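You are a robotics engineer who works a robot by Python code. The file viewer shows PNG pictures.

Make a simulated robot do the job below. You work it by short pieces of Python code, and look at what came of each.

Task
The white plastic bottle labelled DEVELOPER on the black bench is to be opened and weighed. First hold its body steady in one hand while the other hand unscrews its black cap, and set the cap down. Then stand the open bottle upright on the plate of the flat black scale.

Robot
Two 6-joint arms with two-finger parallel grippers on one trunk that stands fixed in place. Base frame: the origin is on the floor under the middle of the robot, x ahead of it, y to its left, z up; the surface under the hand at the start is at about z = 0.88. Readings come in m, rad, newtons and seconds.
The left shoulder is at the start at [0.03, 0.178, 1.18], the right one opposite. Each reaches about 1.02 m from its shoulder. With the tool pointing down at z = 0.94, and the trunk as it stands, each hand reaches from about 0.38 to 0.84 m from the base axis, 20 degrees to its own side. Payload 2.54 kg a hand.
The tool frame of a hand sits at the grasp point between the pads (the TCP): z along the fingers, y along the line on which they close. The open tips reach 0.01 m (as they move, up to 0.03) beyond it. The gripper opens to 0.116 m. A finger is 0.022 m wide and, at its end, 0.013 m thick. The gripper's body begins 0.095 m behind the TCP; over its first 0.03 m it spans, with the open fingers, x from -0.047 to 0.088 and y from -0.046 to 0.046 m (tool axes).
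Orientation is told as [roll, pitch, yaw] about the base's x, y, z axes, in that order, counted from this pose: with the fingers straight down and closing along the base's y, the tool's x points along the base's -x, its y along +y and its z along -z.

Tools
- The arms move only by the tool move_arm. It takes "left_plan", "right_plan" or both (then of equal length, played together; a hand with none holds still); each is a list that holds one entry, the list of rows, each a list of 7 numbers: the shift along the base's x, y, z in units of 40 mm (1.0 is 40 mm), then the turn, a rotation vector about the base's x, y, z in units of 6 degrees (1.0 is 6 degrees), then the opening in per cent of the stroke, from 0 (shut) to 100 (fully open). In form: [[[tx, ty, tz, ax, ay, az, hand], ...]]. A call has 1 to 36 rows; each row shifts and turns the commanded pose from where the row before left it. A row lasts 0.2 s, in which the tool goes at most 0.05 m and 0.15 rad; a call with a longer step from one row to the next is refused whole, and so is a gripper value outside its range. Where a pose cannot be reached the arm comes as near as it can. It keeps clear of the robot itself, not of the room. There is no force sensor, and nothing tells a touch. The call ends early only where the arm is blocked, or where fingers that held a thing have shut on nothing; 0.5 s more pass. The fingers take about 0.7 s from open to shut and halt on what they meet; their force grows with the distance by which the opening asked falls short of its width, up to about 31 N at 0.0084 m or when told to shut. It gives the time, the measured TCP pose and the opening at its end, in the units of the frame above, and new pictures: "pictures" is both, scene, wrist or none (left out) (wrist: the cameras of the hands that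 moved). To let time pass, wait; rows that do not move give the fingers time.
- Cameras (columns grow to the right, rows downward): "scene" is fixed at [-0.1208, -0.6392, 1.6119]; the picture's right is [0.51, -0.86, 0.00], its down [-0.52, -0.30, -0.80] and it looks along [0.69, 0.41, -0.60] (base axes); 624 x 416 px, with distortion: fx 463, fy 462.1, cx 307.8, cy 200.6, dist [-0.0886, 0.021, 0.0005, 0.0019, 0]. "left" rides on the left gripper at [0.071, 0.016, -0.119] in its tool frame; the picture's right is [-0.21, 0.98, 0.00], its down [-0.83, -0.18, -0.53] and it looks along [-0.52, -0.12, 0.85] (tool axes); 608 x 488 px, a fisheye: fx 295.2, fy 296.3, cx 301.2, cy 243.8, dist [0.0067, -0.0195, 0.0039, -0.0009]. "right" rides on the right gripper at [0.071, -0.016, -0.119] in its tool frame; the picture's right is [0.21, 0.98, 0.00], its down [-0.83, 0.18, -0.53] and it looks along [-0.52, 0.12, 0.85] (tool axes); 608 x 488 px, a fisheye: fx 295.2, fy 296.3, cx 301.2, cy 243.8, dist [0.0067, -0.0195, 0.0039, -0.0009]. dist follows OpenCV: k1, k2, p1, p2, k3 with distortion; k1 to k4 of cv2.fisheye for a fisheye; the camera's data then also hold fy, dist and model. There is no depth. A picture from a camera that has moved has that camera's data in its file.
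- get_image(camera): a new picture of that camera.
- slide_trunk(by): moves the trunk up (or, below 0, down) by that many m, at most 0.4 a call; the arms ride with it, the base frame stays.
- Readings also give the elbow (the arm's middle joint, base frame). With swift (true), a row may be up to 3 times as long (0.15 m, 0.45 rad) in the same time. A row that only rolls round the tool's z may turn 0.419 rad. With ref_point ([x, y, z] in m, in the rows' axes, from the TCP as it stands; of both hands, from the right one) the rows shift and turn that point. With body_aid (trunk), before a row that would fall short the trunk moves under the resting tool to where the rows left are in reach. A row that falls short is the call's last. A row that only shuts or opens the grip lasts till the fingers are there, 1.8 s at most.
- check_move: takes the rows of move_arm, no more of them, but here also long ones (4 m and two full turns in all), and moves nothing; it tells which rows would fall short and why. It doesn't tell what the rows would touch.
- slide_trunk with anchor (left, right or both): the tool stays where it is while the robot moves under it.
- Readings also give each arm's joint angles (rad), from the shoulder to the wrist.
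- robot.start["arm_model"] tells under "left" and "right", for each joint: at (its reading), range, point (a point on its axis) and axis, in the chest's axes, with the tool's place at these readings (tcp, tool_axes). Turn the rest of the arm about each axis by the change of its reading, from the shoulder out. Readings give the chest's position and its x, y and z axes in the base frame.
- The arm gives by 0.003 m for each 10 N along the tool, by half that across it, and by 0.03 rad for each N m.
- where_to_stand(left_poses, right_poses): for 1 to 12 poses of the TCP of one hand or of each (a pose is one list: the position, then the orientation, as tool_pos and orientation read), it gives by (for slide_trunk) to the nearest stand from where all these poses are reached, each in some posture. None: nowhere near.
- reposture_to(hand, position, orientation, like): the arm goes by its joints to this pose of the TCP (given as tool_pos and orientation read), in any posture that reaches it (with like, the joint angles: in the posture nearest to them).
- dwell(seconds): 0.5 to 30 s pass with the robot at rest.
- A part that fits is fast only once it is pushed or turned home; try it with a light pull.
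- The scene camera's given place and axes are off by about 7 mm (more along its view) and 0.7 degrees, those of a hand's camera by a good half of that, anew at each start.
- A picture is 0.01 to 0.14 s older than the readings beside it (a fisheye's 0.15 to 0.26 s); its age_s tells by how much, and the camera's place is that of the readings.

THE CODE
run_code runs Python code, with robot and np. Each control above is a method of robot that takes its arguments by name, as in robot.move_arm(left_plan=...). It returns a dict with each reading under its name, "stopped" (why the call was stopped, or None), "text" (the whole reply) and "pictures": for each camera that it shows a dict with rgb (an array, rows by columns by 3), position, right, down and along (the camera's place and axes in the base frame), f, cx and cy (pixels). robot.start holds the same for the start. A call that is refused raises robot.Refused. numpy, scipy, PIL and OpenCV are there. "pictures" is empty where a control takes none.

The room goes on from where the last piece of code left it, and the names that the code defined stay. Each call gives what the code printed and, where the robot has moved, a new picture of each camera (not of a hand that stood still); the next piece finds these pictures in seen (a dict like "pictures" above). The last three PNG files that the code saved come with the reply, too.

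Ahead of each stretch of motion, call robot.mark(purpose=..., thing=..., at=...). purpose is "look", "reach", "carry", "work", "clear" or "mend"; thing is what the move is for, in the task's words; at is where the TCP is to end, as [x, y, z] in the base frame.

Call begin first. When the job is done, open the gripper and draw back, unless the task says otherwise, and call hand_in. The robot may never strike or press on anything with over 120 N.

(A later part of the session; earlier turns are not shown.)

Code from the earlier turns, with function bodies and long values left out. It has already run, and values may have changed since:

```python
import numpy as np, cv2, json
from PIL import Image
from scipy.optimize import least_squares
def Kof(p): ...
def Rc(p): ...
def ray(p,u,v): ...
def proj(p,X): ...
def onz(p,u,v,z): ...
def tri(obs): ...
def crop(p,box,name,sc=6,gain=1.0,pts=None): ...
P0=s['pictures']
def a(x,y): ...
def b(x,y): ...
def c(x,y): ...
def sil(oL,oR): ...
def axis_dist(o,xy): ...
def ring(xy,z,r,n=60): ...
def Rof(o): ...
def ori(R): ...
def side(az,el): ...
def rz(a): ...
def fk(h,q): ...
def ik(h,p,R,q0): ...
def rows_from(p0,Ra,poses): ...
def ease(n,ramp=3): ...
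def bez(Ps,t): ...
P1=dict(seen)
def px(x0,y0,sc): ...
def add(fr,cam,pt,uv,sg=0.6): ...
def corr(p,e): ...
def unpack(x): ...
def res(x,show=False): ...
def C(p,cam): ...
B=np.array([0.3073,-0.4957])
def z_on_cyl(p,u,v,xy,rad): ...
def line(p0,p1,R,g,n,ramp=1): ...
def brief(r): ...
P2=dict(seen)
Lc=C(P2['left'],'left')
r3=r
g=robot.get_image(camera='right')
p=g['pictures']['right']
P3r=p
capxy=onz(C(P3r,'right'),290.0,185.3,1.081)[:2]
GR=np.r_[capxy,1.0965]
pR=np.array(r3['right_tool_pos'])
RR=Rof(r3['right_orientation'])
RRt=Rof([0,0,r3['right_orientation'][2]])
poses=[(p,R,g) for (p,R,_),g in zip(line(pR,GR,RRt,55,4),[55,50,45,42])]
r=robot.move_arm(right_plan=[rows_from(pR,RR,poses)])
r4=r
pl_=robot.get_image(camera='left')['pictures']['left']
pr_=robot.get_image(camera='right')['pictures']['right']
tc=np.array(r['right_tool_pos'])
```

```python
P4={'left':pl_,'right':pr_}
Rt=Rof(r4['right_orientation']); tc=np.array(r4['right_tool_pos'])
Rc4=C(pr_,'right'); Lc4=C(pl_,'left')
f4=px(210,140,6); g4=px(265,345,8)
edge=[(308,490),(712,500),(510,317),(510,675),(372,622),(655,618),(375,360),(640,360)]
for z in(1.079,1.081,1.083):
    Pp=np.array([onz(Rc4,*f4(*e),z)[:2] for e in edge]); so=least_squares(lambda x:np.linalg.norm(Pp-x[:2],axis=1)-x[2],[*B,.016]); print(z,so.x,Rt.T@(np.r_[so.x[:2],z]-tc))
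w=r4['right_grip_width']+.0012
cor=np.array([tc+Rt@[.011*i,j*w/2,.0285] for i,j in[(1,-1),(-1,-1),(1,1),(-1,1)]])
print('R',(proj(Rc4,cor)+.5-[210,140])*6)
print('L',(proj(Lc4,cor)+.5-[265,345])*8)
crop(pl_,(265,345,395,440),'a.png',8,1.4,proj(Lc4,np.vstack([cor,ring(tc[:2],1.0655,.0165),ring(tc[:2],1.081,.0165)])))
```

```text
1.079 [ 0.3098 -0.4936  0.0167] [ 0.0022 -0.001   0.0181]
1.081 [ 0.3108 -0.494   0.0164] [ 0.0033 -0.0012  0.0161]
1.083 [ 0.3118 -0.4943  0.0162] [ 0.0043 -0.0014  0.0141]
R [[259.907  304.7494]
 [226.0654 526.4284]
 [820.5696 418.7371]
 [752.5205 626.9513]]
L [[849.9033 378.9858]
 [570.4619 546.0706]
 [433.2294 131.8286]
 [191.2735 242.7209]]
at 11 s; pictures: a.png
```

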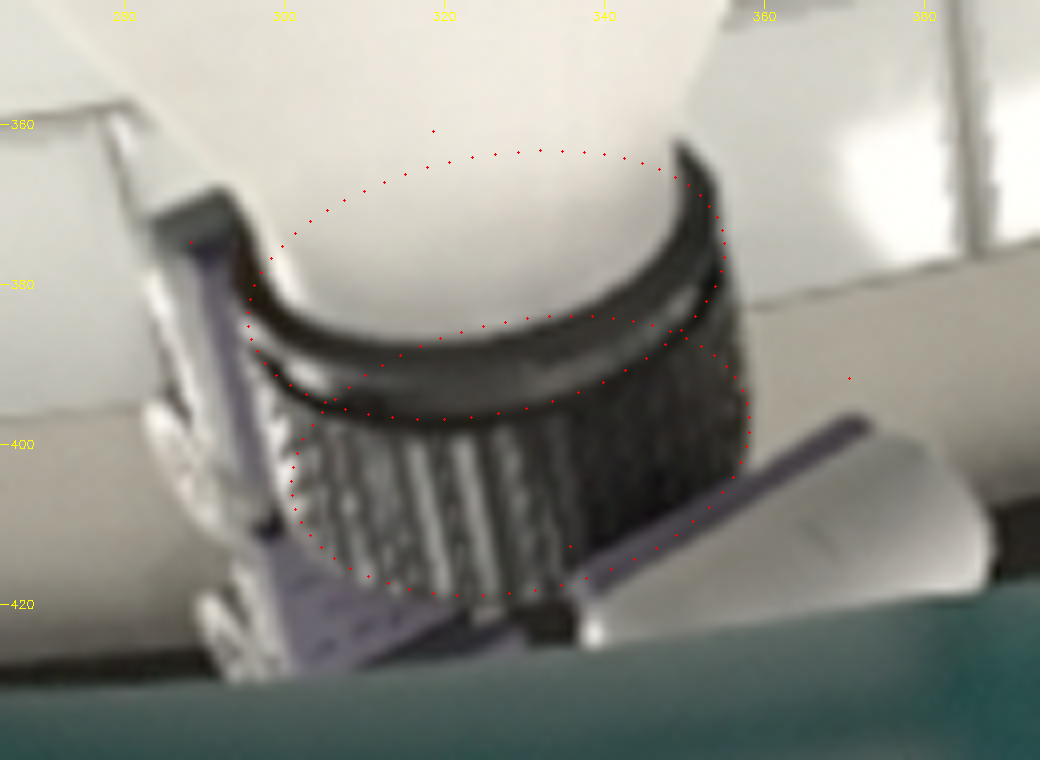

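```python
r=robot.move_arm(right_plan=[[[0.015,0,-0.055,0,0,0,34],[0,0,0,0,0,0,14]]],pictures='none'); brief(r); r5=r
P5={c_:robot.get_image(camera=c_)['pictures'][c_] for c_ in('left','right')}
robot.mark(purpose="work",thing="black cap of the DEVELOPER bottle",at=[float(x) for x in r5['right_tool_pos']])
def turn_rows(angs,pitch,g=14): return [[0,0,float(pitch*a_/(2*np.pi)/.04),0,0,float(a_/np.radians(6)),g] for a_ in angs]
if 0.027<r5['right_grip_width']<0.036:
    r=robot.move_arm(right_plan=[turn_rows([.06,.11]+[.148]*10,0.0025)],pictures='none'); brief(r); r6=r
P6={c_:robot.get_image(camera=c_)['pictures'][c_] for c_ in('left','right')}
def strip(ps,box,name,sc,gain=1.4):
    ims=[]
    for p in ps: crop(p,box,'/tmp/_t.png',sc,gain); ims.append(np.array(Image.open('/tmp/_t.png')))
    Image.fromarray(np.hstack(ims)).save(name)
strip([P5['left'],P6['left']],(270,345,390,435),'a.png',6)
strip([P5['right'],P6['right']],(230,150,370,280),'b.png',5)
Image.fromarray(P6['left']['rgb']).save('c.png')
```

```text
stopped None; time 12.0; left_tool_pos [0.3075, -0.4858, 0.9847]; left_orientation [-0.01, -1.138, -1.493]; left_grip_width 0.0708; right_tool_pos [0.3083, -0.494, 1.0953]; right_orientation [-0.002, 0.006, 2.607]; right_grip_width 0.0332; right_joint angles [0.852, 0.138, 0.0, 2.182, 0.002, 1.564, 2.824]; 
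stopped None; time 15.0; left_tool_pos [0.3077, -0.4863, 0.9846]; left_orientation [-0.011, -1.132, -1.489]; left_grip_width 0.0708; right_tool_pos [0.3086, -0.494, 1.0965]; right_orientation [-0.005, -0.002, -2.026]; right_grip_width 0.0332; right_joint angles [0.848, 0.143, 0.0, 2.176, -0.002, 1.573, 1.18];
at 15 s; pictures: scene, right, _t.png, b.png, c.png
```

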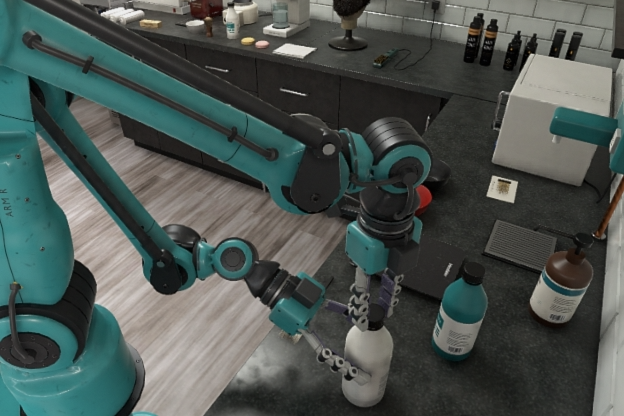

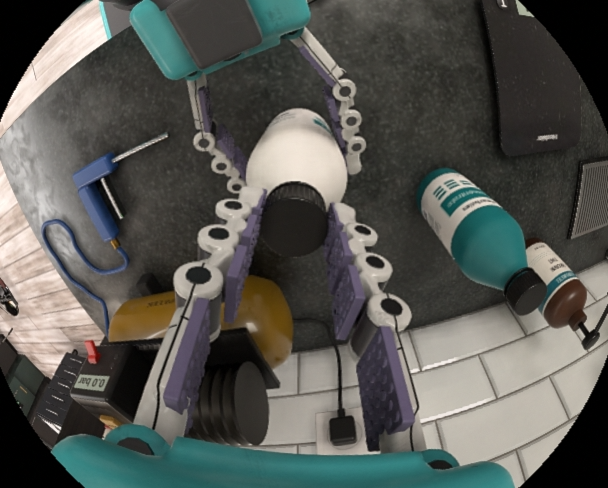

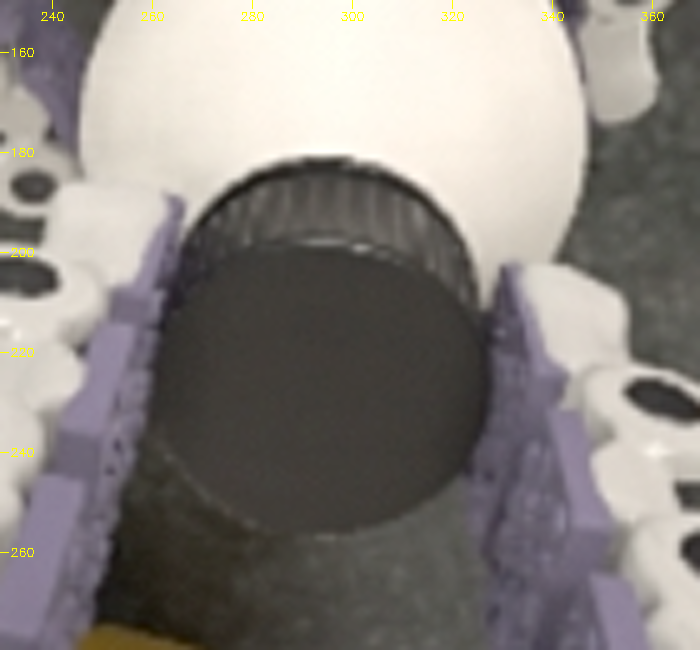

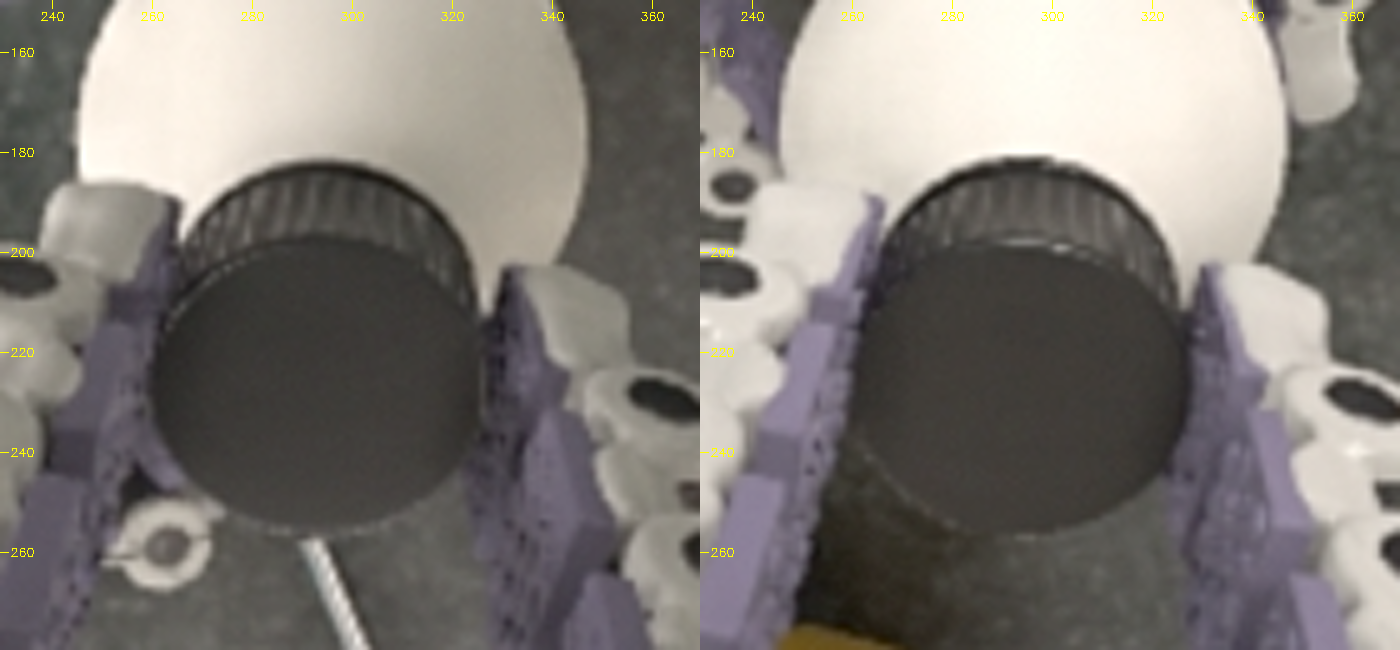

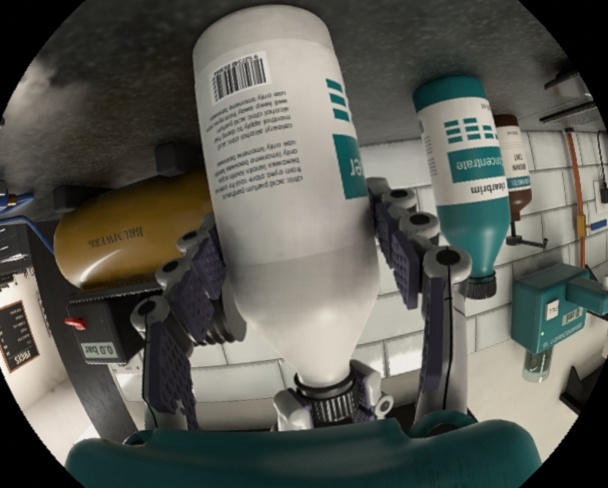

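View /workdir/runs/start0/a.png

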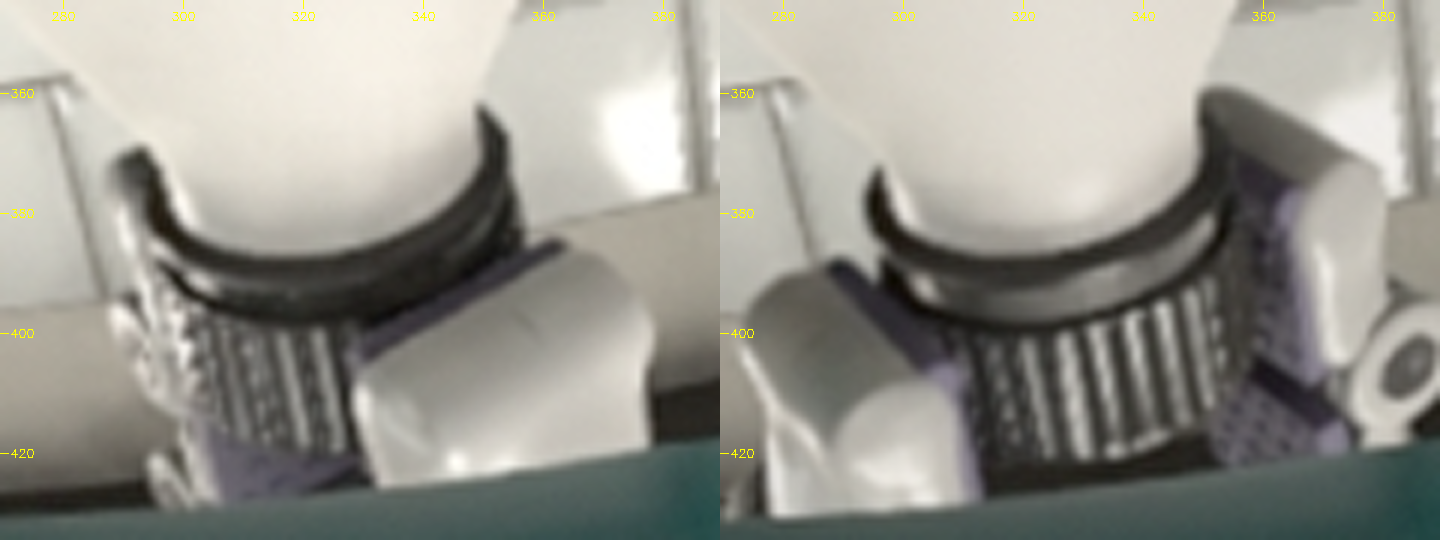

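```python
def strip(ps,box,name,sc,gain=1.4):
    ims=[]
    for p in ps: crop(p,box,name,sc,gain); ims.append(np.array(Image.open(name)))
    Image.fromarray(np.hstack(ims)).save(name)
def snap(): return {c_:robot.get_image(camera=c_)['pictures'][c_] for c_ in('left','right')}
angs=[.1]+[.148]*26+[.1]; print(sum(angs))
r=robot.move_arm(right_plan=[turn_rows(angs,0.0036)],pictures='none'); brief(r); r7=r
P7=snap()
strip([P6['left'],P7['left']],(270,345,390,435),'a.png',6)
strip([P6['right'],P7['right']],(230,150,370,280),'b.png',5)
Image.fromarray(P7['left']['rgb']).save('c.png')
```

```text
4.048
stopped None; time 21.1; left_tool_pos [0.3077, -0.4862, 0.9846]; left_orientation [-0.016, -1.136, -1.485]; left_grip_width 0.0708; right_tool_pos [0.3084, -0.4957, 1.0989]; right_orientation [-0.002, 0.0, 2.021]; right_grip_width 0.0332; right_joint angles [0.852, 0.138, 0.0, 2.169, 0.002, 1.567, -2.871];
at 21 s; pictures: scene, right, a.png, b.png, c.png
```

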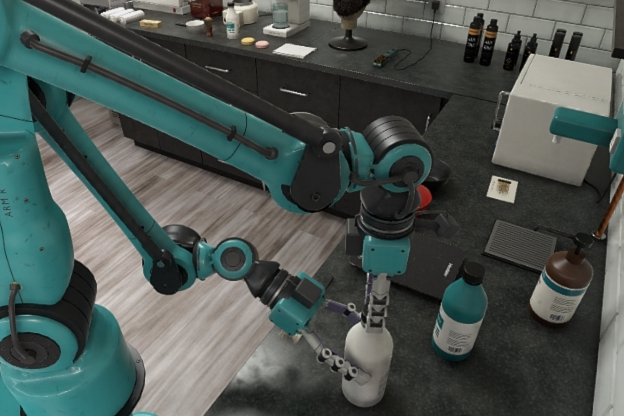

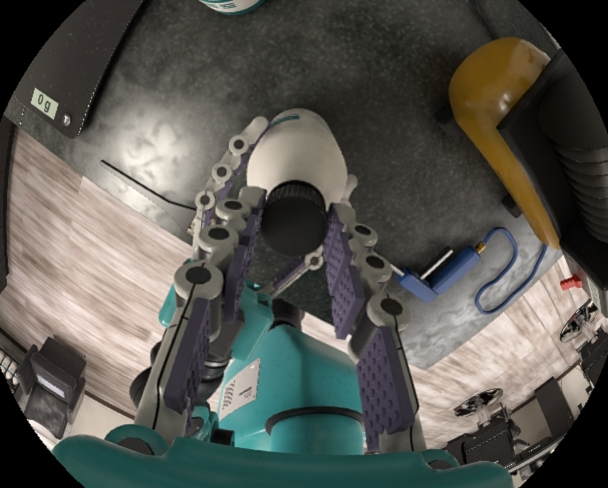

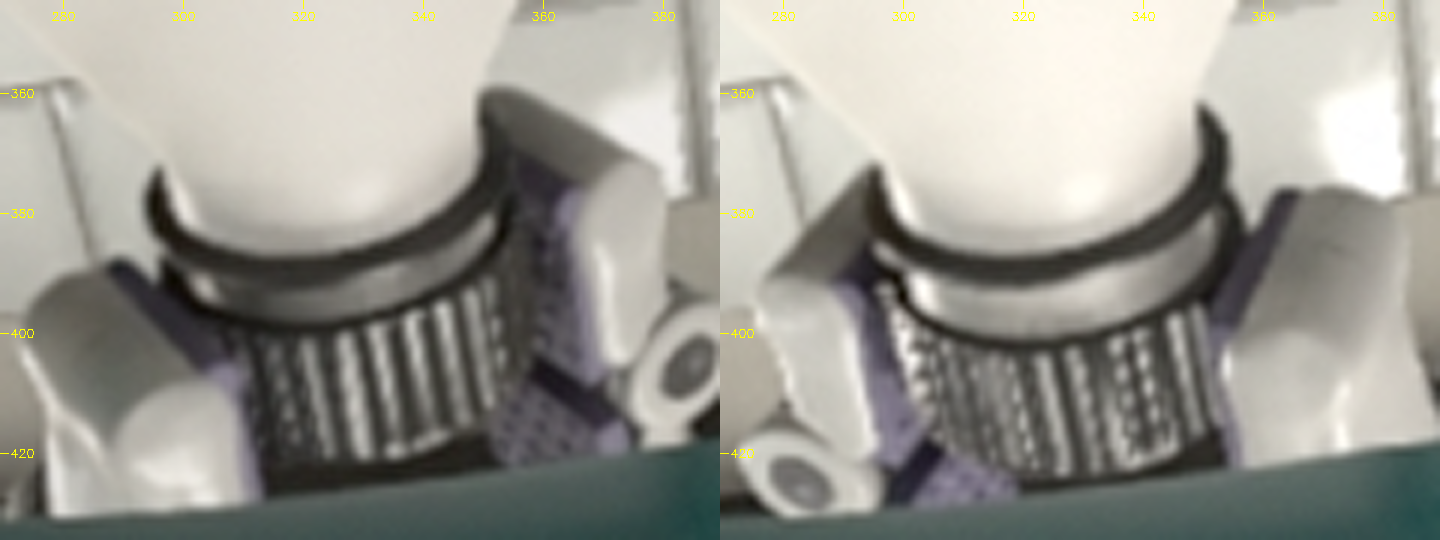

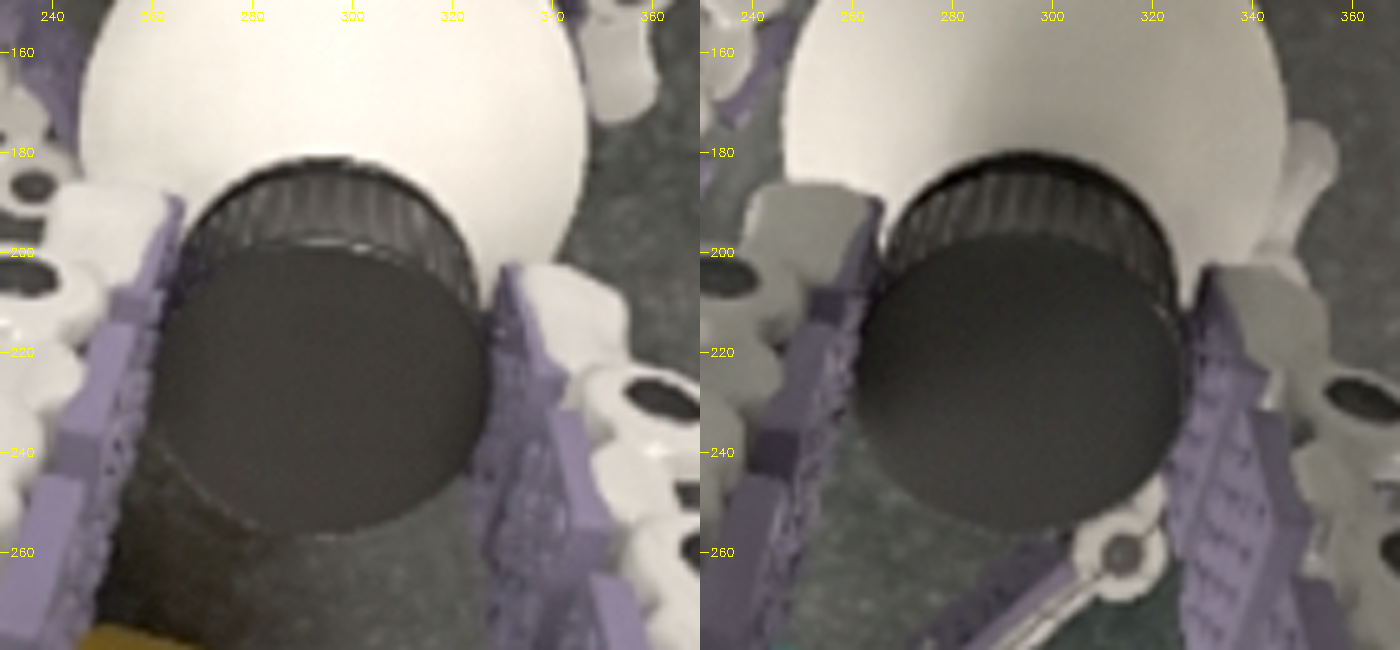

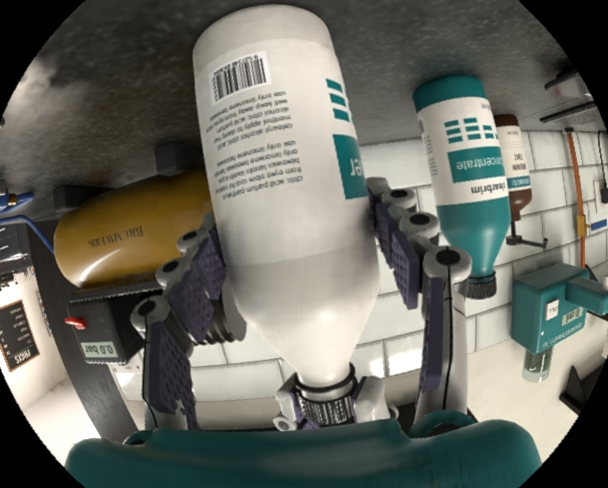

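```python
robot.mark(purpose="work",thing="black cap of the DEVELOPER bottle",at=[0.3084,-0.4957,1.103])
r=robot.move_arm(right_plan=[[[0,0,.05,0,0,0,14]]*2],pictures='none'); brief(r); r8=r
P8=snap()
strip([P7['left'],P8['left']],(270,345,390,435),'a.png',6)
strip([P7['right'],P8['right']],(230,150,370,280),'b.png',5)
```

```text
stopped None; time 21.8; left_tool_pos [0.3074, -0.4865, 0.9846]; left_orientation [-0.009, -1.137, -1.492]; left_grip_width 0.0708; right_tool_pos [0.3083, -0.4956, 1.1022]; right_orientation [-0.002, 0.0, 2.021]; right_grip_width 0.0332; right_joint angles [0.852, 0.133, 0.0, 2.157, 0.002, 1.567, -2.873];
at 22 s; pictures: scene, right, a.png, b.png
```

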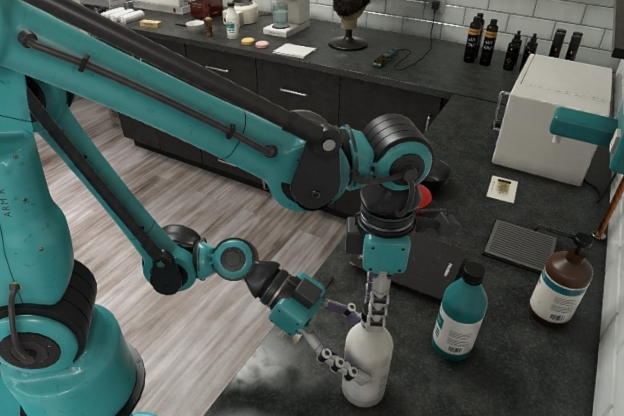

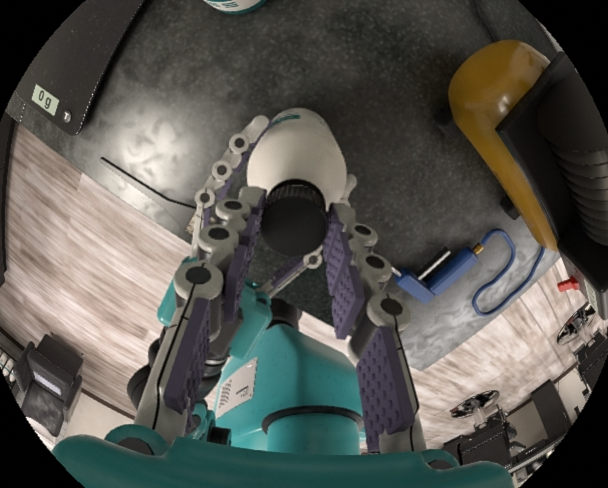

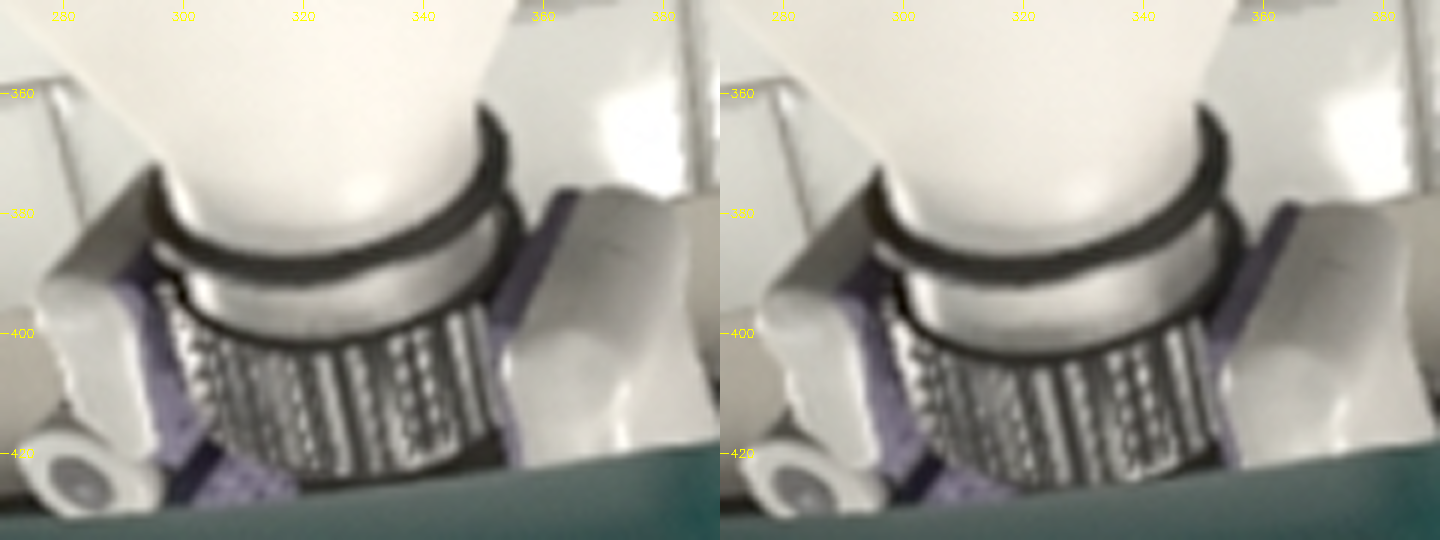

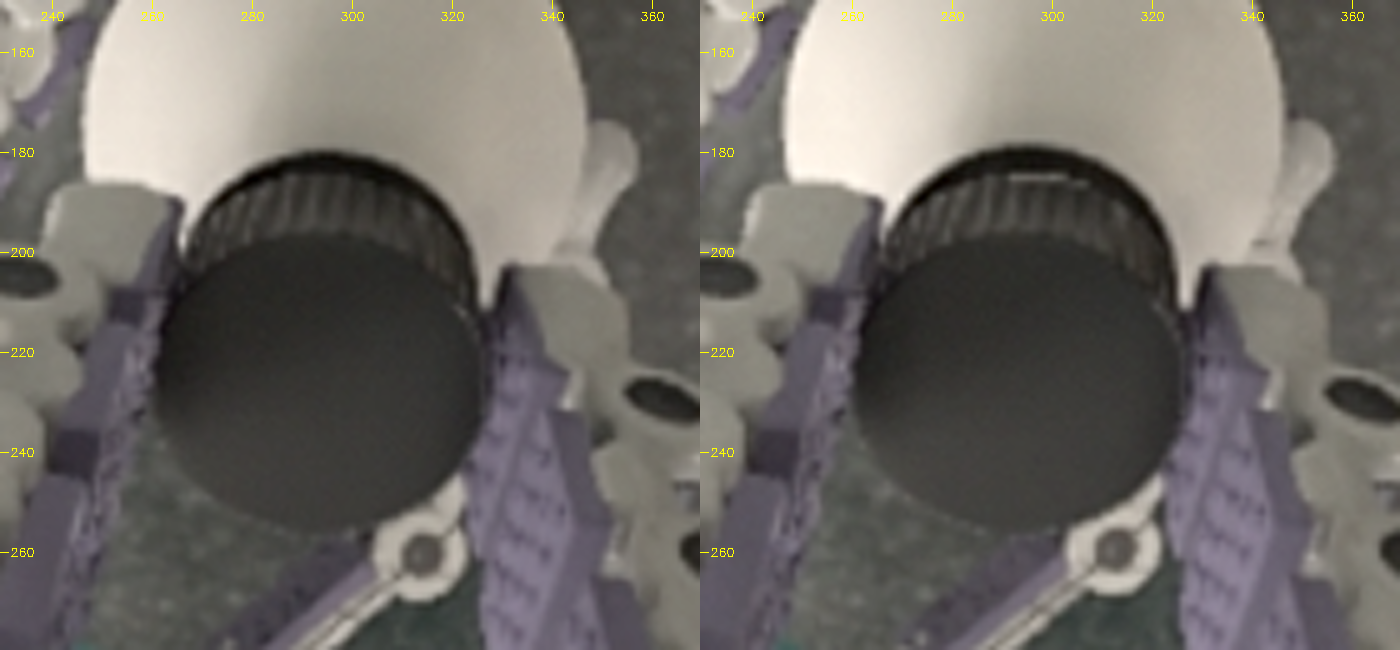

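```python
robot.mark(purpose="work",thing="black cap of the DEVELOPER bottle",at=[0.3084,-0.4957,1.108])
r=robot.move_arm(right_plan=[[[0,0,.0625,0,0,0,14]]*2],pictures='none'); brief(r); r9=r
P9=snap()
strip([P8['left'],P9['left']],(270,345,390,435),'a.png',6)
strip([P8['right'],P9['right']],(230,150,370,280),'b.png',5)
```

```text
stopped None; time 22.5; left_tool_pos [0.3075, -0.4864, 0.9846]; left_orientation [-0.011, -1.137, -1.492]; left_grip_width 0.0708; right_tool_pos [0.3092, -0.4949, 1.1056]; right_orientation [-0.002, 0.0, 2.021]; right_grip_width 0.0332; right_joint angles [0.85, 0.122, 0.0, 2.143, 0.002, 1.567, -2.871];
at 22 s; pictures: scene, right, a.png, b.png
```

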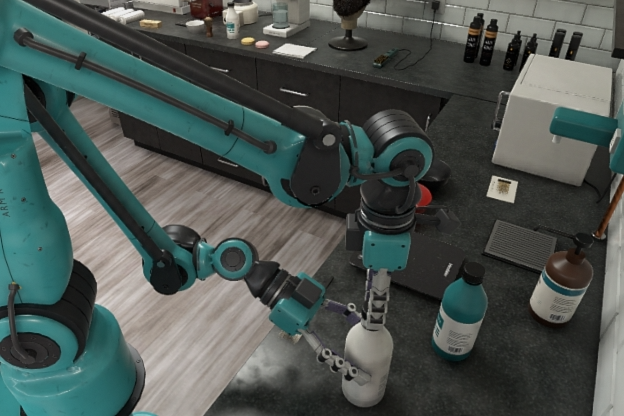

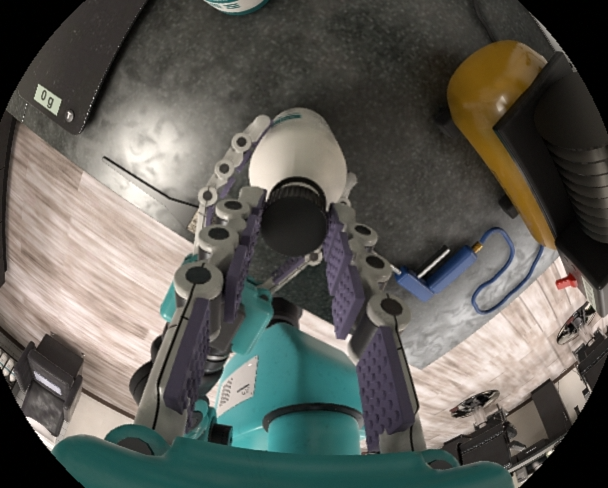

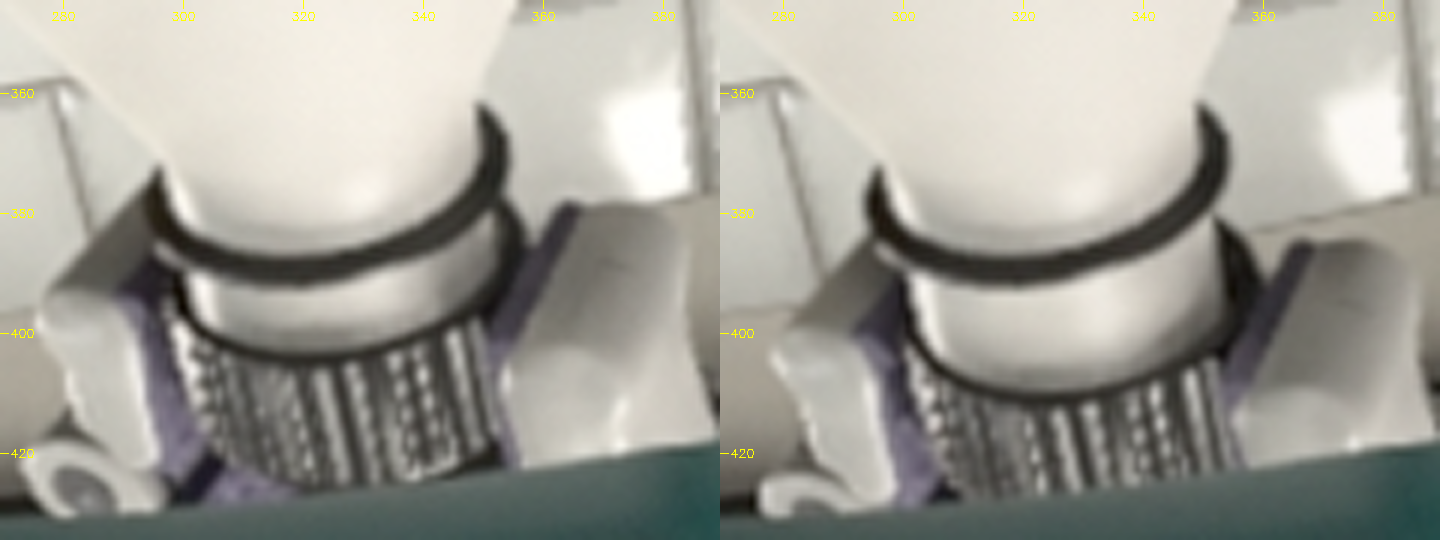

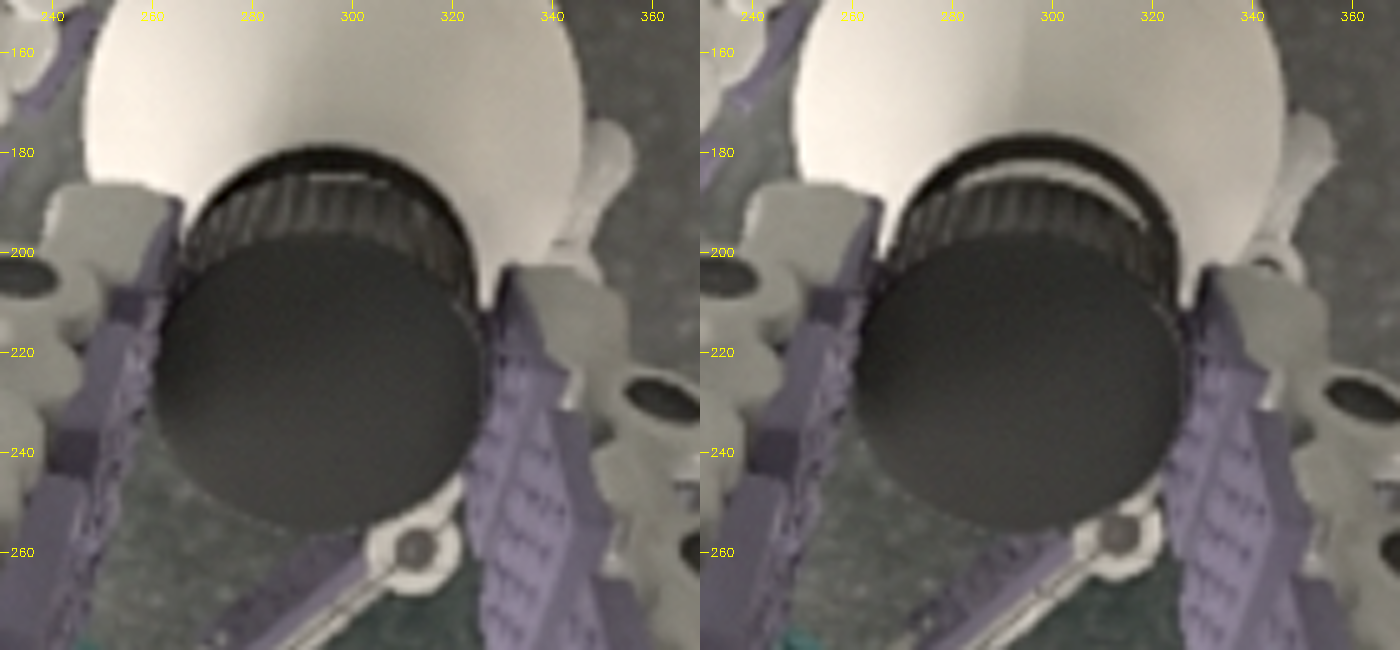

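```python
def ortho(p,z,name,x0=-0.05,x1=0.85,y0=-0.88,y1=-0.25,res=0.001):
    xs=np.arange(x0,x1,res);ys=np.arange(y1,y0,-res);XX,YY=np.meshgrid(xs,ys)
    uv=proj(p,np.c_[XX.ravel(),YY.ravel(),np.full(XX.size,z)]).astype('float32')
    im=cv2.remap(np.array(p['rgb']),uv[:,0].reshape(XX.shape),uv[:,1].reshape(XX.shape),cv2.INTER_CUBIC)
    im=((im/255)**(1/1.4)*255).astype('uint8')
    for x in np.arange(0,x1,.1): X_=int((x-x0)/res); cv2.line(im,(X_,0),(X_,im.shape[0]),(255,255,0),1); cv2.putText(im,f'{x:.1f}',(X_+2,12),0,.45,(255,0,0),1)
    for y in np.arange(-.8,y1,.1): Y_=int((y1-y)/res); cv2.line(im,(0,Y_),(im.shape[1],Y_),(255,255,0),1); cv2.putText(im,f'{y:.1f}',(2,Y_-2),0,.45,(255,0,0),1)
    Image.fromarray(im).save(name)
ortho(C(P0['right'],'right'),.882,'a.png')
ortho(C(P6['right'],'right'),.885,'b.png')
Sc=C(seen['scene'],'scene'); tc=np.array(r9['right_tool_pos']); u=tc[:2]-[.031,-.178]; u/=np.linalg.norm(u)
pts=[]
for back in(0,.1,.2):
    for dz in np.arange(.10,.40,.01): pts.append([*(tc[:2]-u*back),tc[2]+dz])
n_=np.array([u[1],-u[0]])
for lat in(0.04,):
  for t in np.linspace(0,6.28,50): pts.append([*(tc[:2]-u*(.1+.05*np.cos(t))+n_*lat),tc[2]+.245+.05*np.sin(t)])
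crop(seen['scene'],(220,70,460,340),'c.png',4,1.5,proj(Sc,pts))
print('head top',tri([(C(P1['right'],'right'),522,231),(C(P6['right'],'right'),251,403),(C(P4['right'],'right'),556,262)]))
print('plate corner',tri([(C(P1['right'],'right'),447,207),(C(P9['right'],'right'),494,126),(C(P4['right'],'right'),474,233)]))
```

```text
head top (array([ 0.2131, -0.6785,  1.072 ]), [0.0034, 0.0015, 0.0023])
plate corner (array([ 0.1979, -0.6414,  0.9808]), [0.0014, 0.001, 0.0004])
at 22 s; pictures: a.png, b.png, c.png
```

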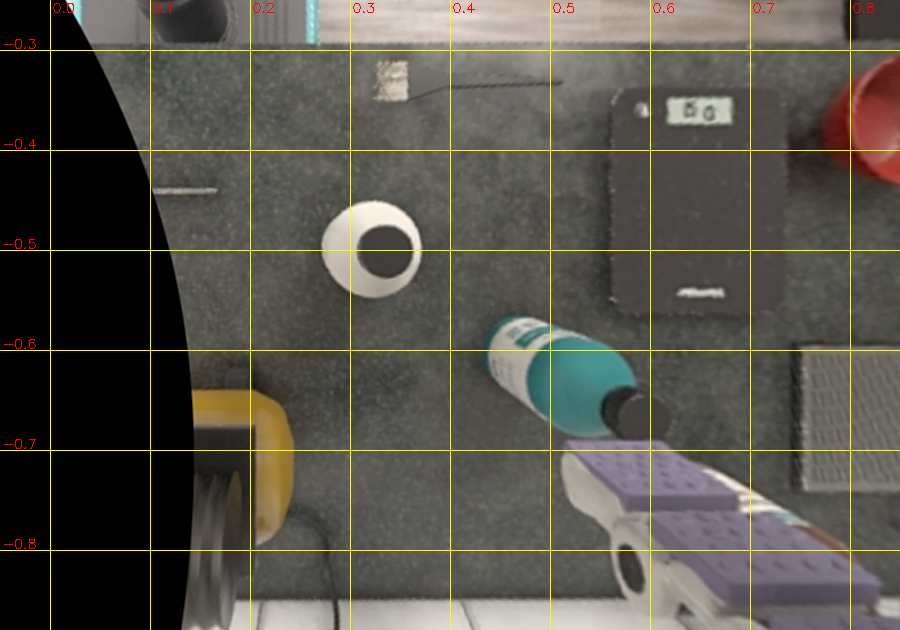

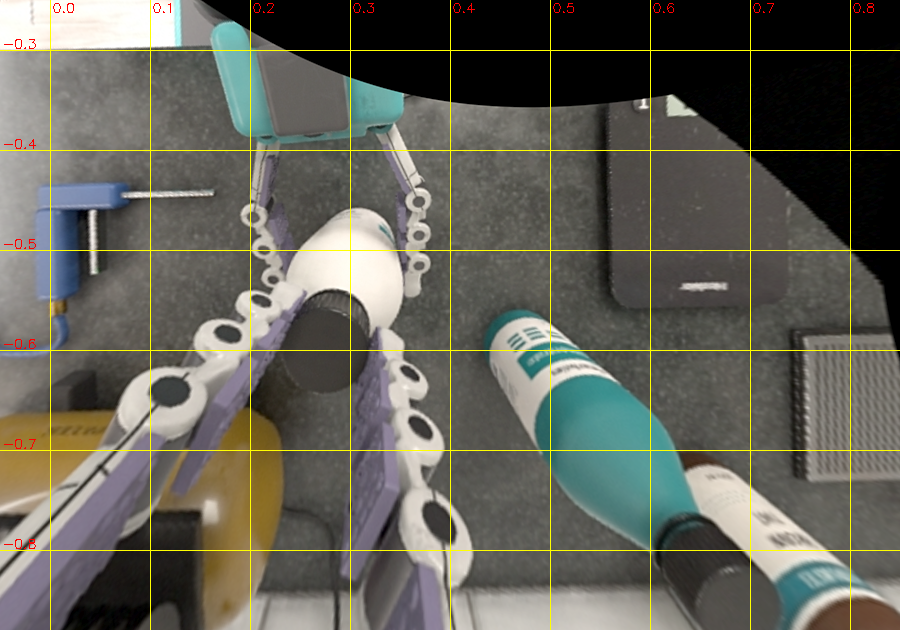

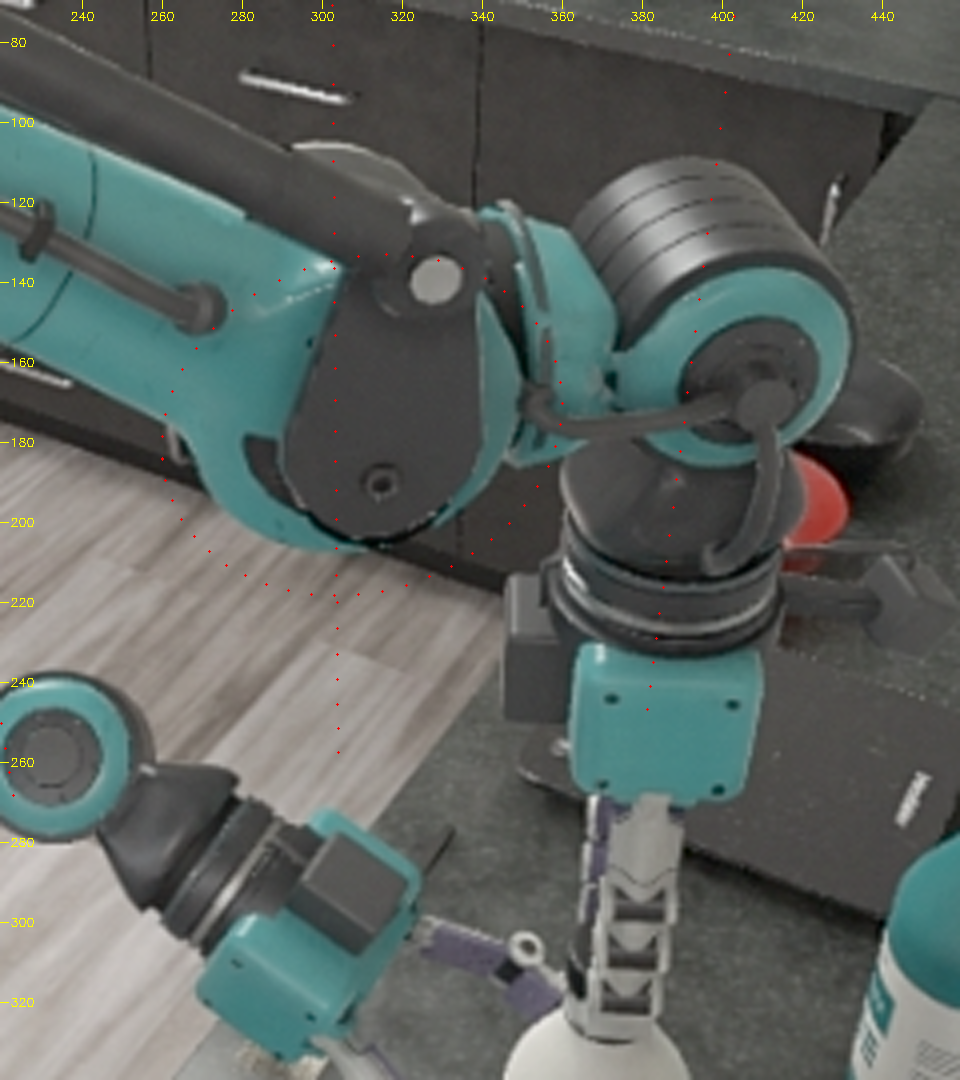

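```python
from scipy.interpolate import splprep,splev,BSpline
def bspath(ctrl,n,ramp=2,k=2,w=None):
    ctrl=np.array(ctrl,float);m=len(ctrl);t=np.r_[np.zeros(k),np.linspace(0,1,m-k+1),np.ones(k)]
    P=BSpline(t,ctrl,k)(np.linspace(0,1,500));d=np.r_[0,np.cumsum(np.linalg.norm(np.diff(P,axis=0),axis=1))]
    T=ease(n,ramp) if w is None else np.cumsum(w)/np.sum(w)
    return np.array([[np.interp(x*d[-1],d,P[:,i]) for i in range(3)] for x in T])
pR=np.array([0.3088,-0.495,1.1062]); RR=Rof(r9['right_orientation'])
dest=np.array([0.325,-0.635,0.9105])
path=bspath([pR,pR+[0,0,.045],[.323,-.63,1.15],[.325,-.635,1.02],dest],0,w=[.4,.6,.8,1,1,1,1,1,1,1,1,1,.8,.55,.3,.15])
print(path)
rr=rows_from(pR,RR,[(p,RR,14) for p in path])
ck=robot.check_move(right_plan=[rr])['text'];print(ck)
if ck.startswith('every'):
    robot.mark(purpose="carry",thing="black cap",at=[float(x) for x in dest])
    r=robot.move_arm(right_plan=[rr]); brief(r); r10=r
    P10=snap()
    strip([P9['right'],P10['right']],(220,140,380,290),'b.png',5,1.8)
    Image.fromarray(P10['left']['rgb']).save('c.png')
```

```text
[[ 0.3089 -0.4964  1.118 ]
 [ 0.3098 -0.5046  1.1337]
 [ 0.3119 -0.5247  1.1458]
 [ 0.315  -0.554   1.1505]
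 [ 0.3181 -0.5835  1.1486]
 [ 0.3211 -0.6104  1.1367]
 [ 0.3232 -0.6274  1.1128]
 [ 0.324  -0.6326  1.0835]
 [ 0.3244 -0.6335  1.0537]
 [ 0.3247 -0.6341  1.0239]
 [ 0.3248 -0.6346  0.994 ]
 [ 0.3249 -0.6348  0.9642]
 [ 0.325  -0.635   0.9403]
 [ 0.325  -0.635   0.9239]
 [ 0.325  -0.635   0.915 ]
 [ 0.325  -0.635   0.9105]]
every row is in reach
stopped None; time 26.5; left_tool_pos [0.3075, -0.4864, 0.9846]; left_orientation [-0.011, -1.137, -1.492]; left_grip_width 0.0708; right_tool_pos [0.3259, -0.6333, 0.911]; right_orientation [0.002, 0.006, 2.01]; right_grip_width 0.0332; right_joint angles [0.993, 0.796, 0.0, 2.536, -0.005, 1.566, -3.005];
at 27 s; pictures: scene, right, b.png, c.png
```

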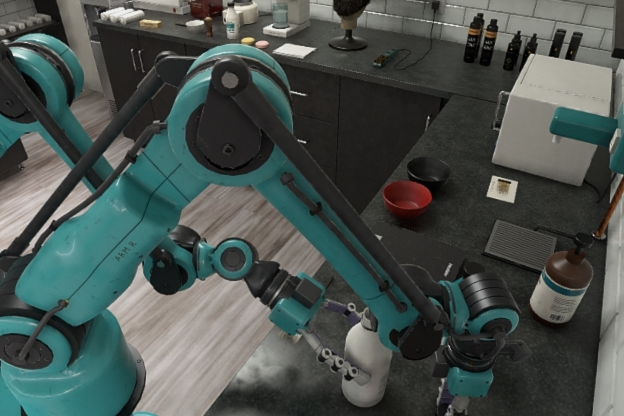

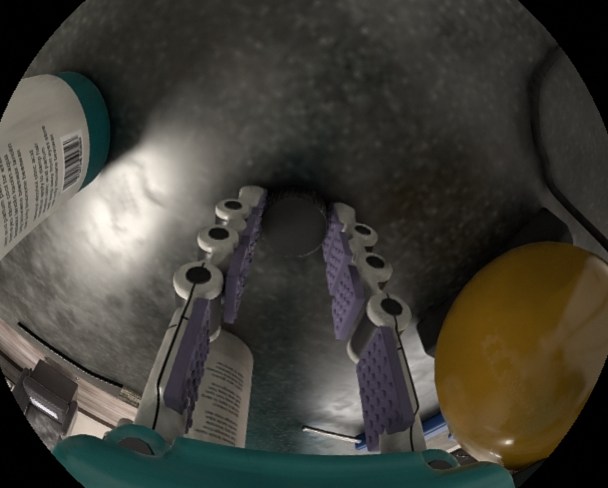

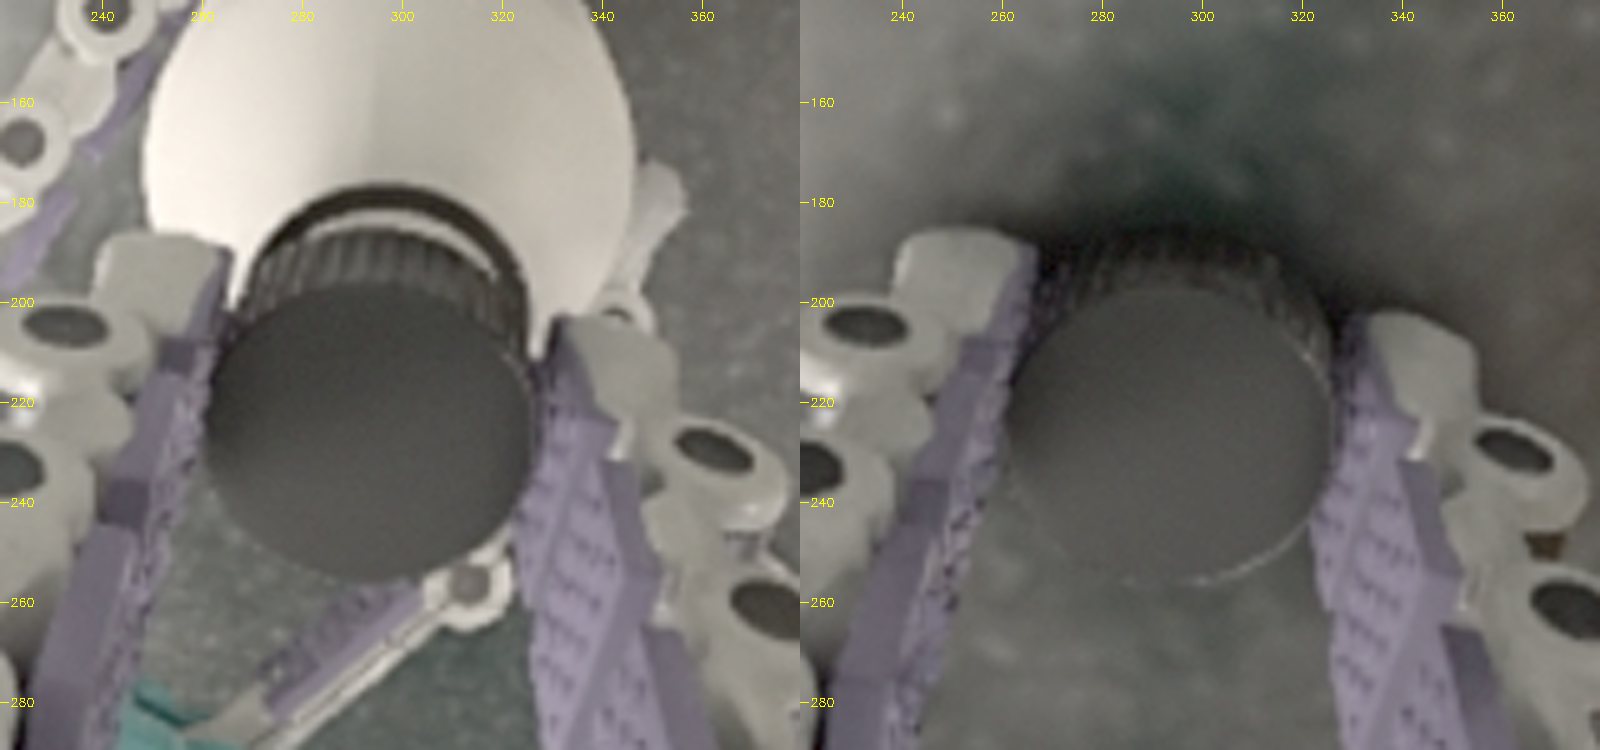

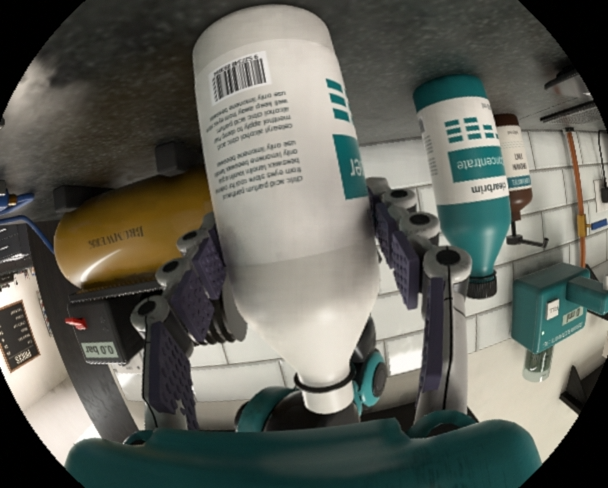

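```python
up=np.array([0.322,-0.635,1.20])
print(proj(Sc,[up,up+[0,0,.245],up+[-.054,.084,.2],[.637,-.46,.9],[.637,-.46,1.1]]))
robot.mark(purpose="clear",thing="black cap",at=[float(x) for x in up])
Ts=ease(9,2)
poses=[(dest,RR,45)]+[(dest*(1-t)+up*t,rz(-0.12*t)@RR,45) for t in Ts]
r=robot.move_arm(right_plan=[rows_from(dest,RR,poses)]); brief(r); r11=r
```

```text
[[493.4155 283.723 ]
 [558.7715  91.0718]
 [440.3208 137.2367]
 [411.9714 256.4998]
 [425.8845 181.5193]]
stopped None; time 29.7; left_tool_pos [0.3075, -0.4865, 0.9846]; left_orientation [-0.011, -1.137, -1.492]; left_grip_width 0.0708; right_tool_pos [0.3206, -0.6355, 1.2006]; right_orientation [-0.001, 0.002, 1.904]; right_grip_width 0.0525; right_joint angles [1.007, 0.335, 0.0, 1.768, 0.002, 1.566, -2.908];
at 30 s; pictures: scene, right
```

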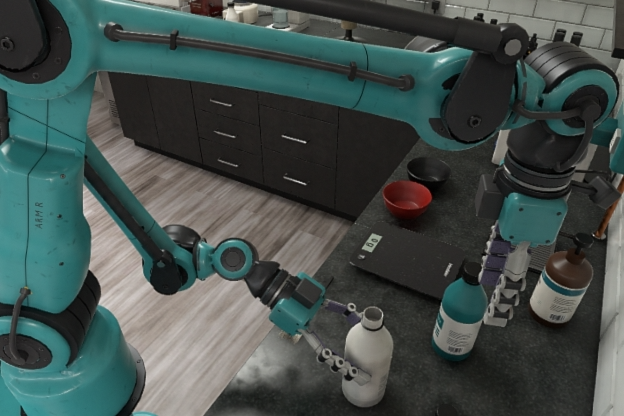

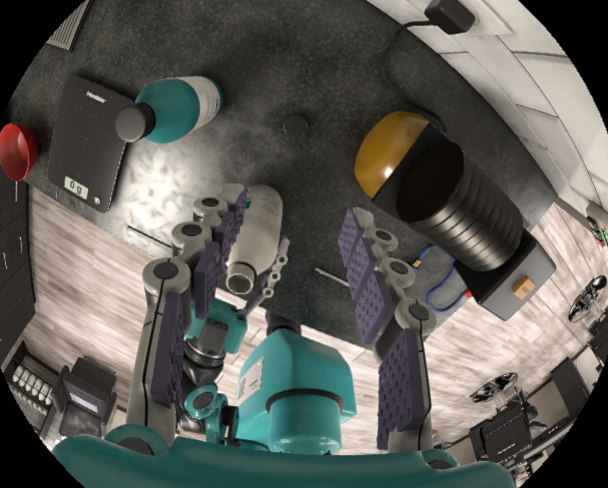

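```python
pL=np.array(r11['left_tool_pos']); RLc=Rof(r11['left_orientation'])
b0=np.array([0.3073,-0.4952,0.881]); offL=pL-b0
b1=np.array([0.637,-0.460,0.900+0.014])
w=[.2,.35,.5,.65,.8,.95]+[1]*11+[.9,.75,.6,.45,.3,.15]
path=bspath([b0,b0+[0,0,.058],[.47,-.465,.945],b1+[0,0,.03],b1],0,w=w)
dy=np.radians(18)
poses=[]
for p in path:
    t=(p[0]-b0[0])/(b1[0]-b0[0]); poses.append((p+rz(dy*t)@offL,rz(dy*t)@RLc,48))
print(path.round(3))
rl=rows_from(pL,RLc,poses)
ck=robot.check_move(left_plan=[rl+[[0,0,-.4,0,0,0,48]]])['text'];print(ck)
if ck.startswith('every'):
    robot.mark(purpose="carry",thing="open DEVELOPER bottle",at=[float(x) for x in poses[-1][0]-[0,0,.014]])
    r=robot.move_arm(left_plan=[rl]); brief(r); r12=r; cmdL=poses[-1]; print(cmdL[0])
```

```text
[[ 0.307 -0.495  0.885]
 [ 0.308 -0.495  0.893]
 [ 0.311 -0.495  0.903]
 [ 0.318 -0.493  0.915]
 [ 0.33  -0.491  0.927]
 [ 0.348 -0.488  0.936]
 [ 0.369 -0.484  0.94 ]
 [ 0.39  -0.48   0.942]
 [ 0.411 -0.476  0.943]
 [ 0.432 -0.473  0.943]
 [ 0.453 -0.47   0.944]
 [ 0.475 -0.468  0.944]
 [ 0.496 -0.466  0.944]
 [ 0.518 -0.464  0.945]
 [ 0.539 -0.463  0.945]
 [ 0.561 -0.462  0.944]
 [ 0.582 -0.462  0.943]
 [ 0.601 -0.461  0.941]
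 [ 0.617 -0.461  0.936]
 [ 0.628 -0.46   0.93 ]
 [ 0.635 -0.46   0.923]
 [ 0.637 -0.46   0.917]
 [ 0.637 -0.46   0.914]]
every row is in reach
stopped stopped in row 19 (left hand): the held thing left the tool; the commanded pose is now the measured one; time 34.7; left_tool_pos [0.6129, -0.4544, 1.0432]; left_orientation [-0.078, -1.131, -1.132]; left_grip_width 0.0573; right_tool_pos [0.3215, -0.6364, 1.201]; right_orientation [-0.001, 0.002, 1.904]; right_grip_width 0.0525; right_joint angles [1.007, 0.335, 0.0, 1.768, 0.002, 1.566, -2.909]; 
[ 0.6345 -0.4517  1.0176]
at 35 s; pictures: scene, left
```

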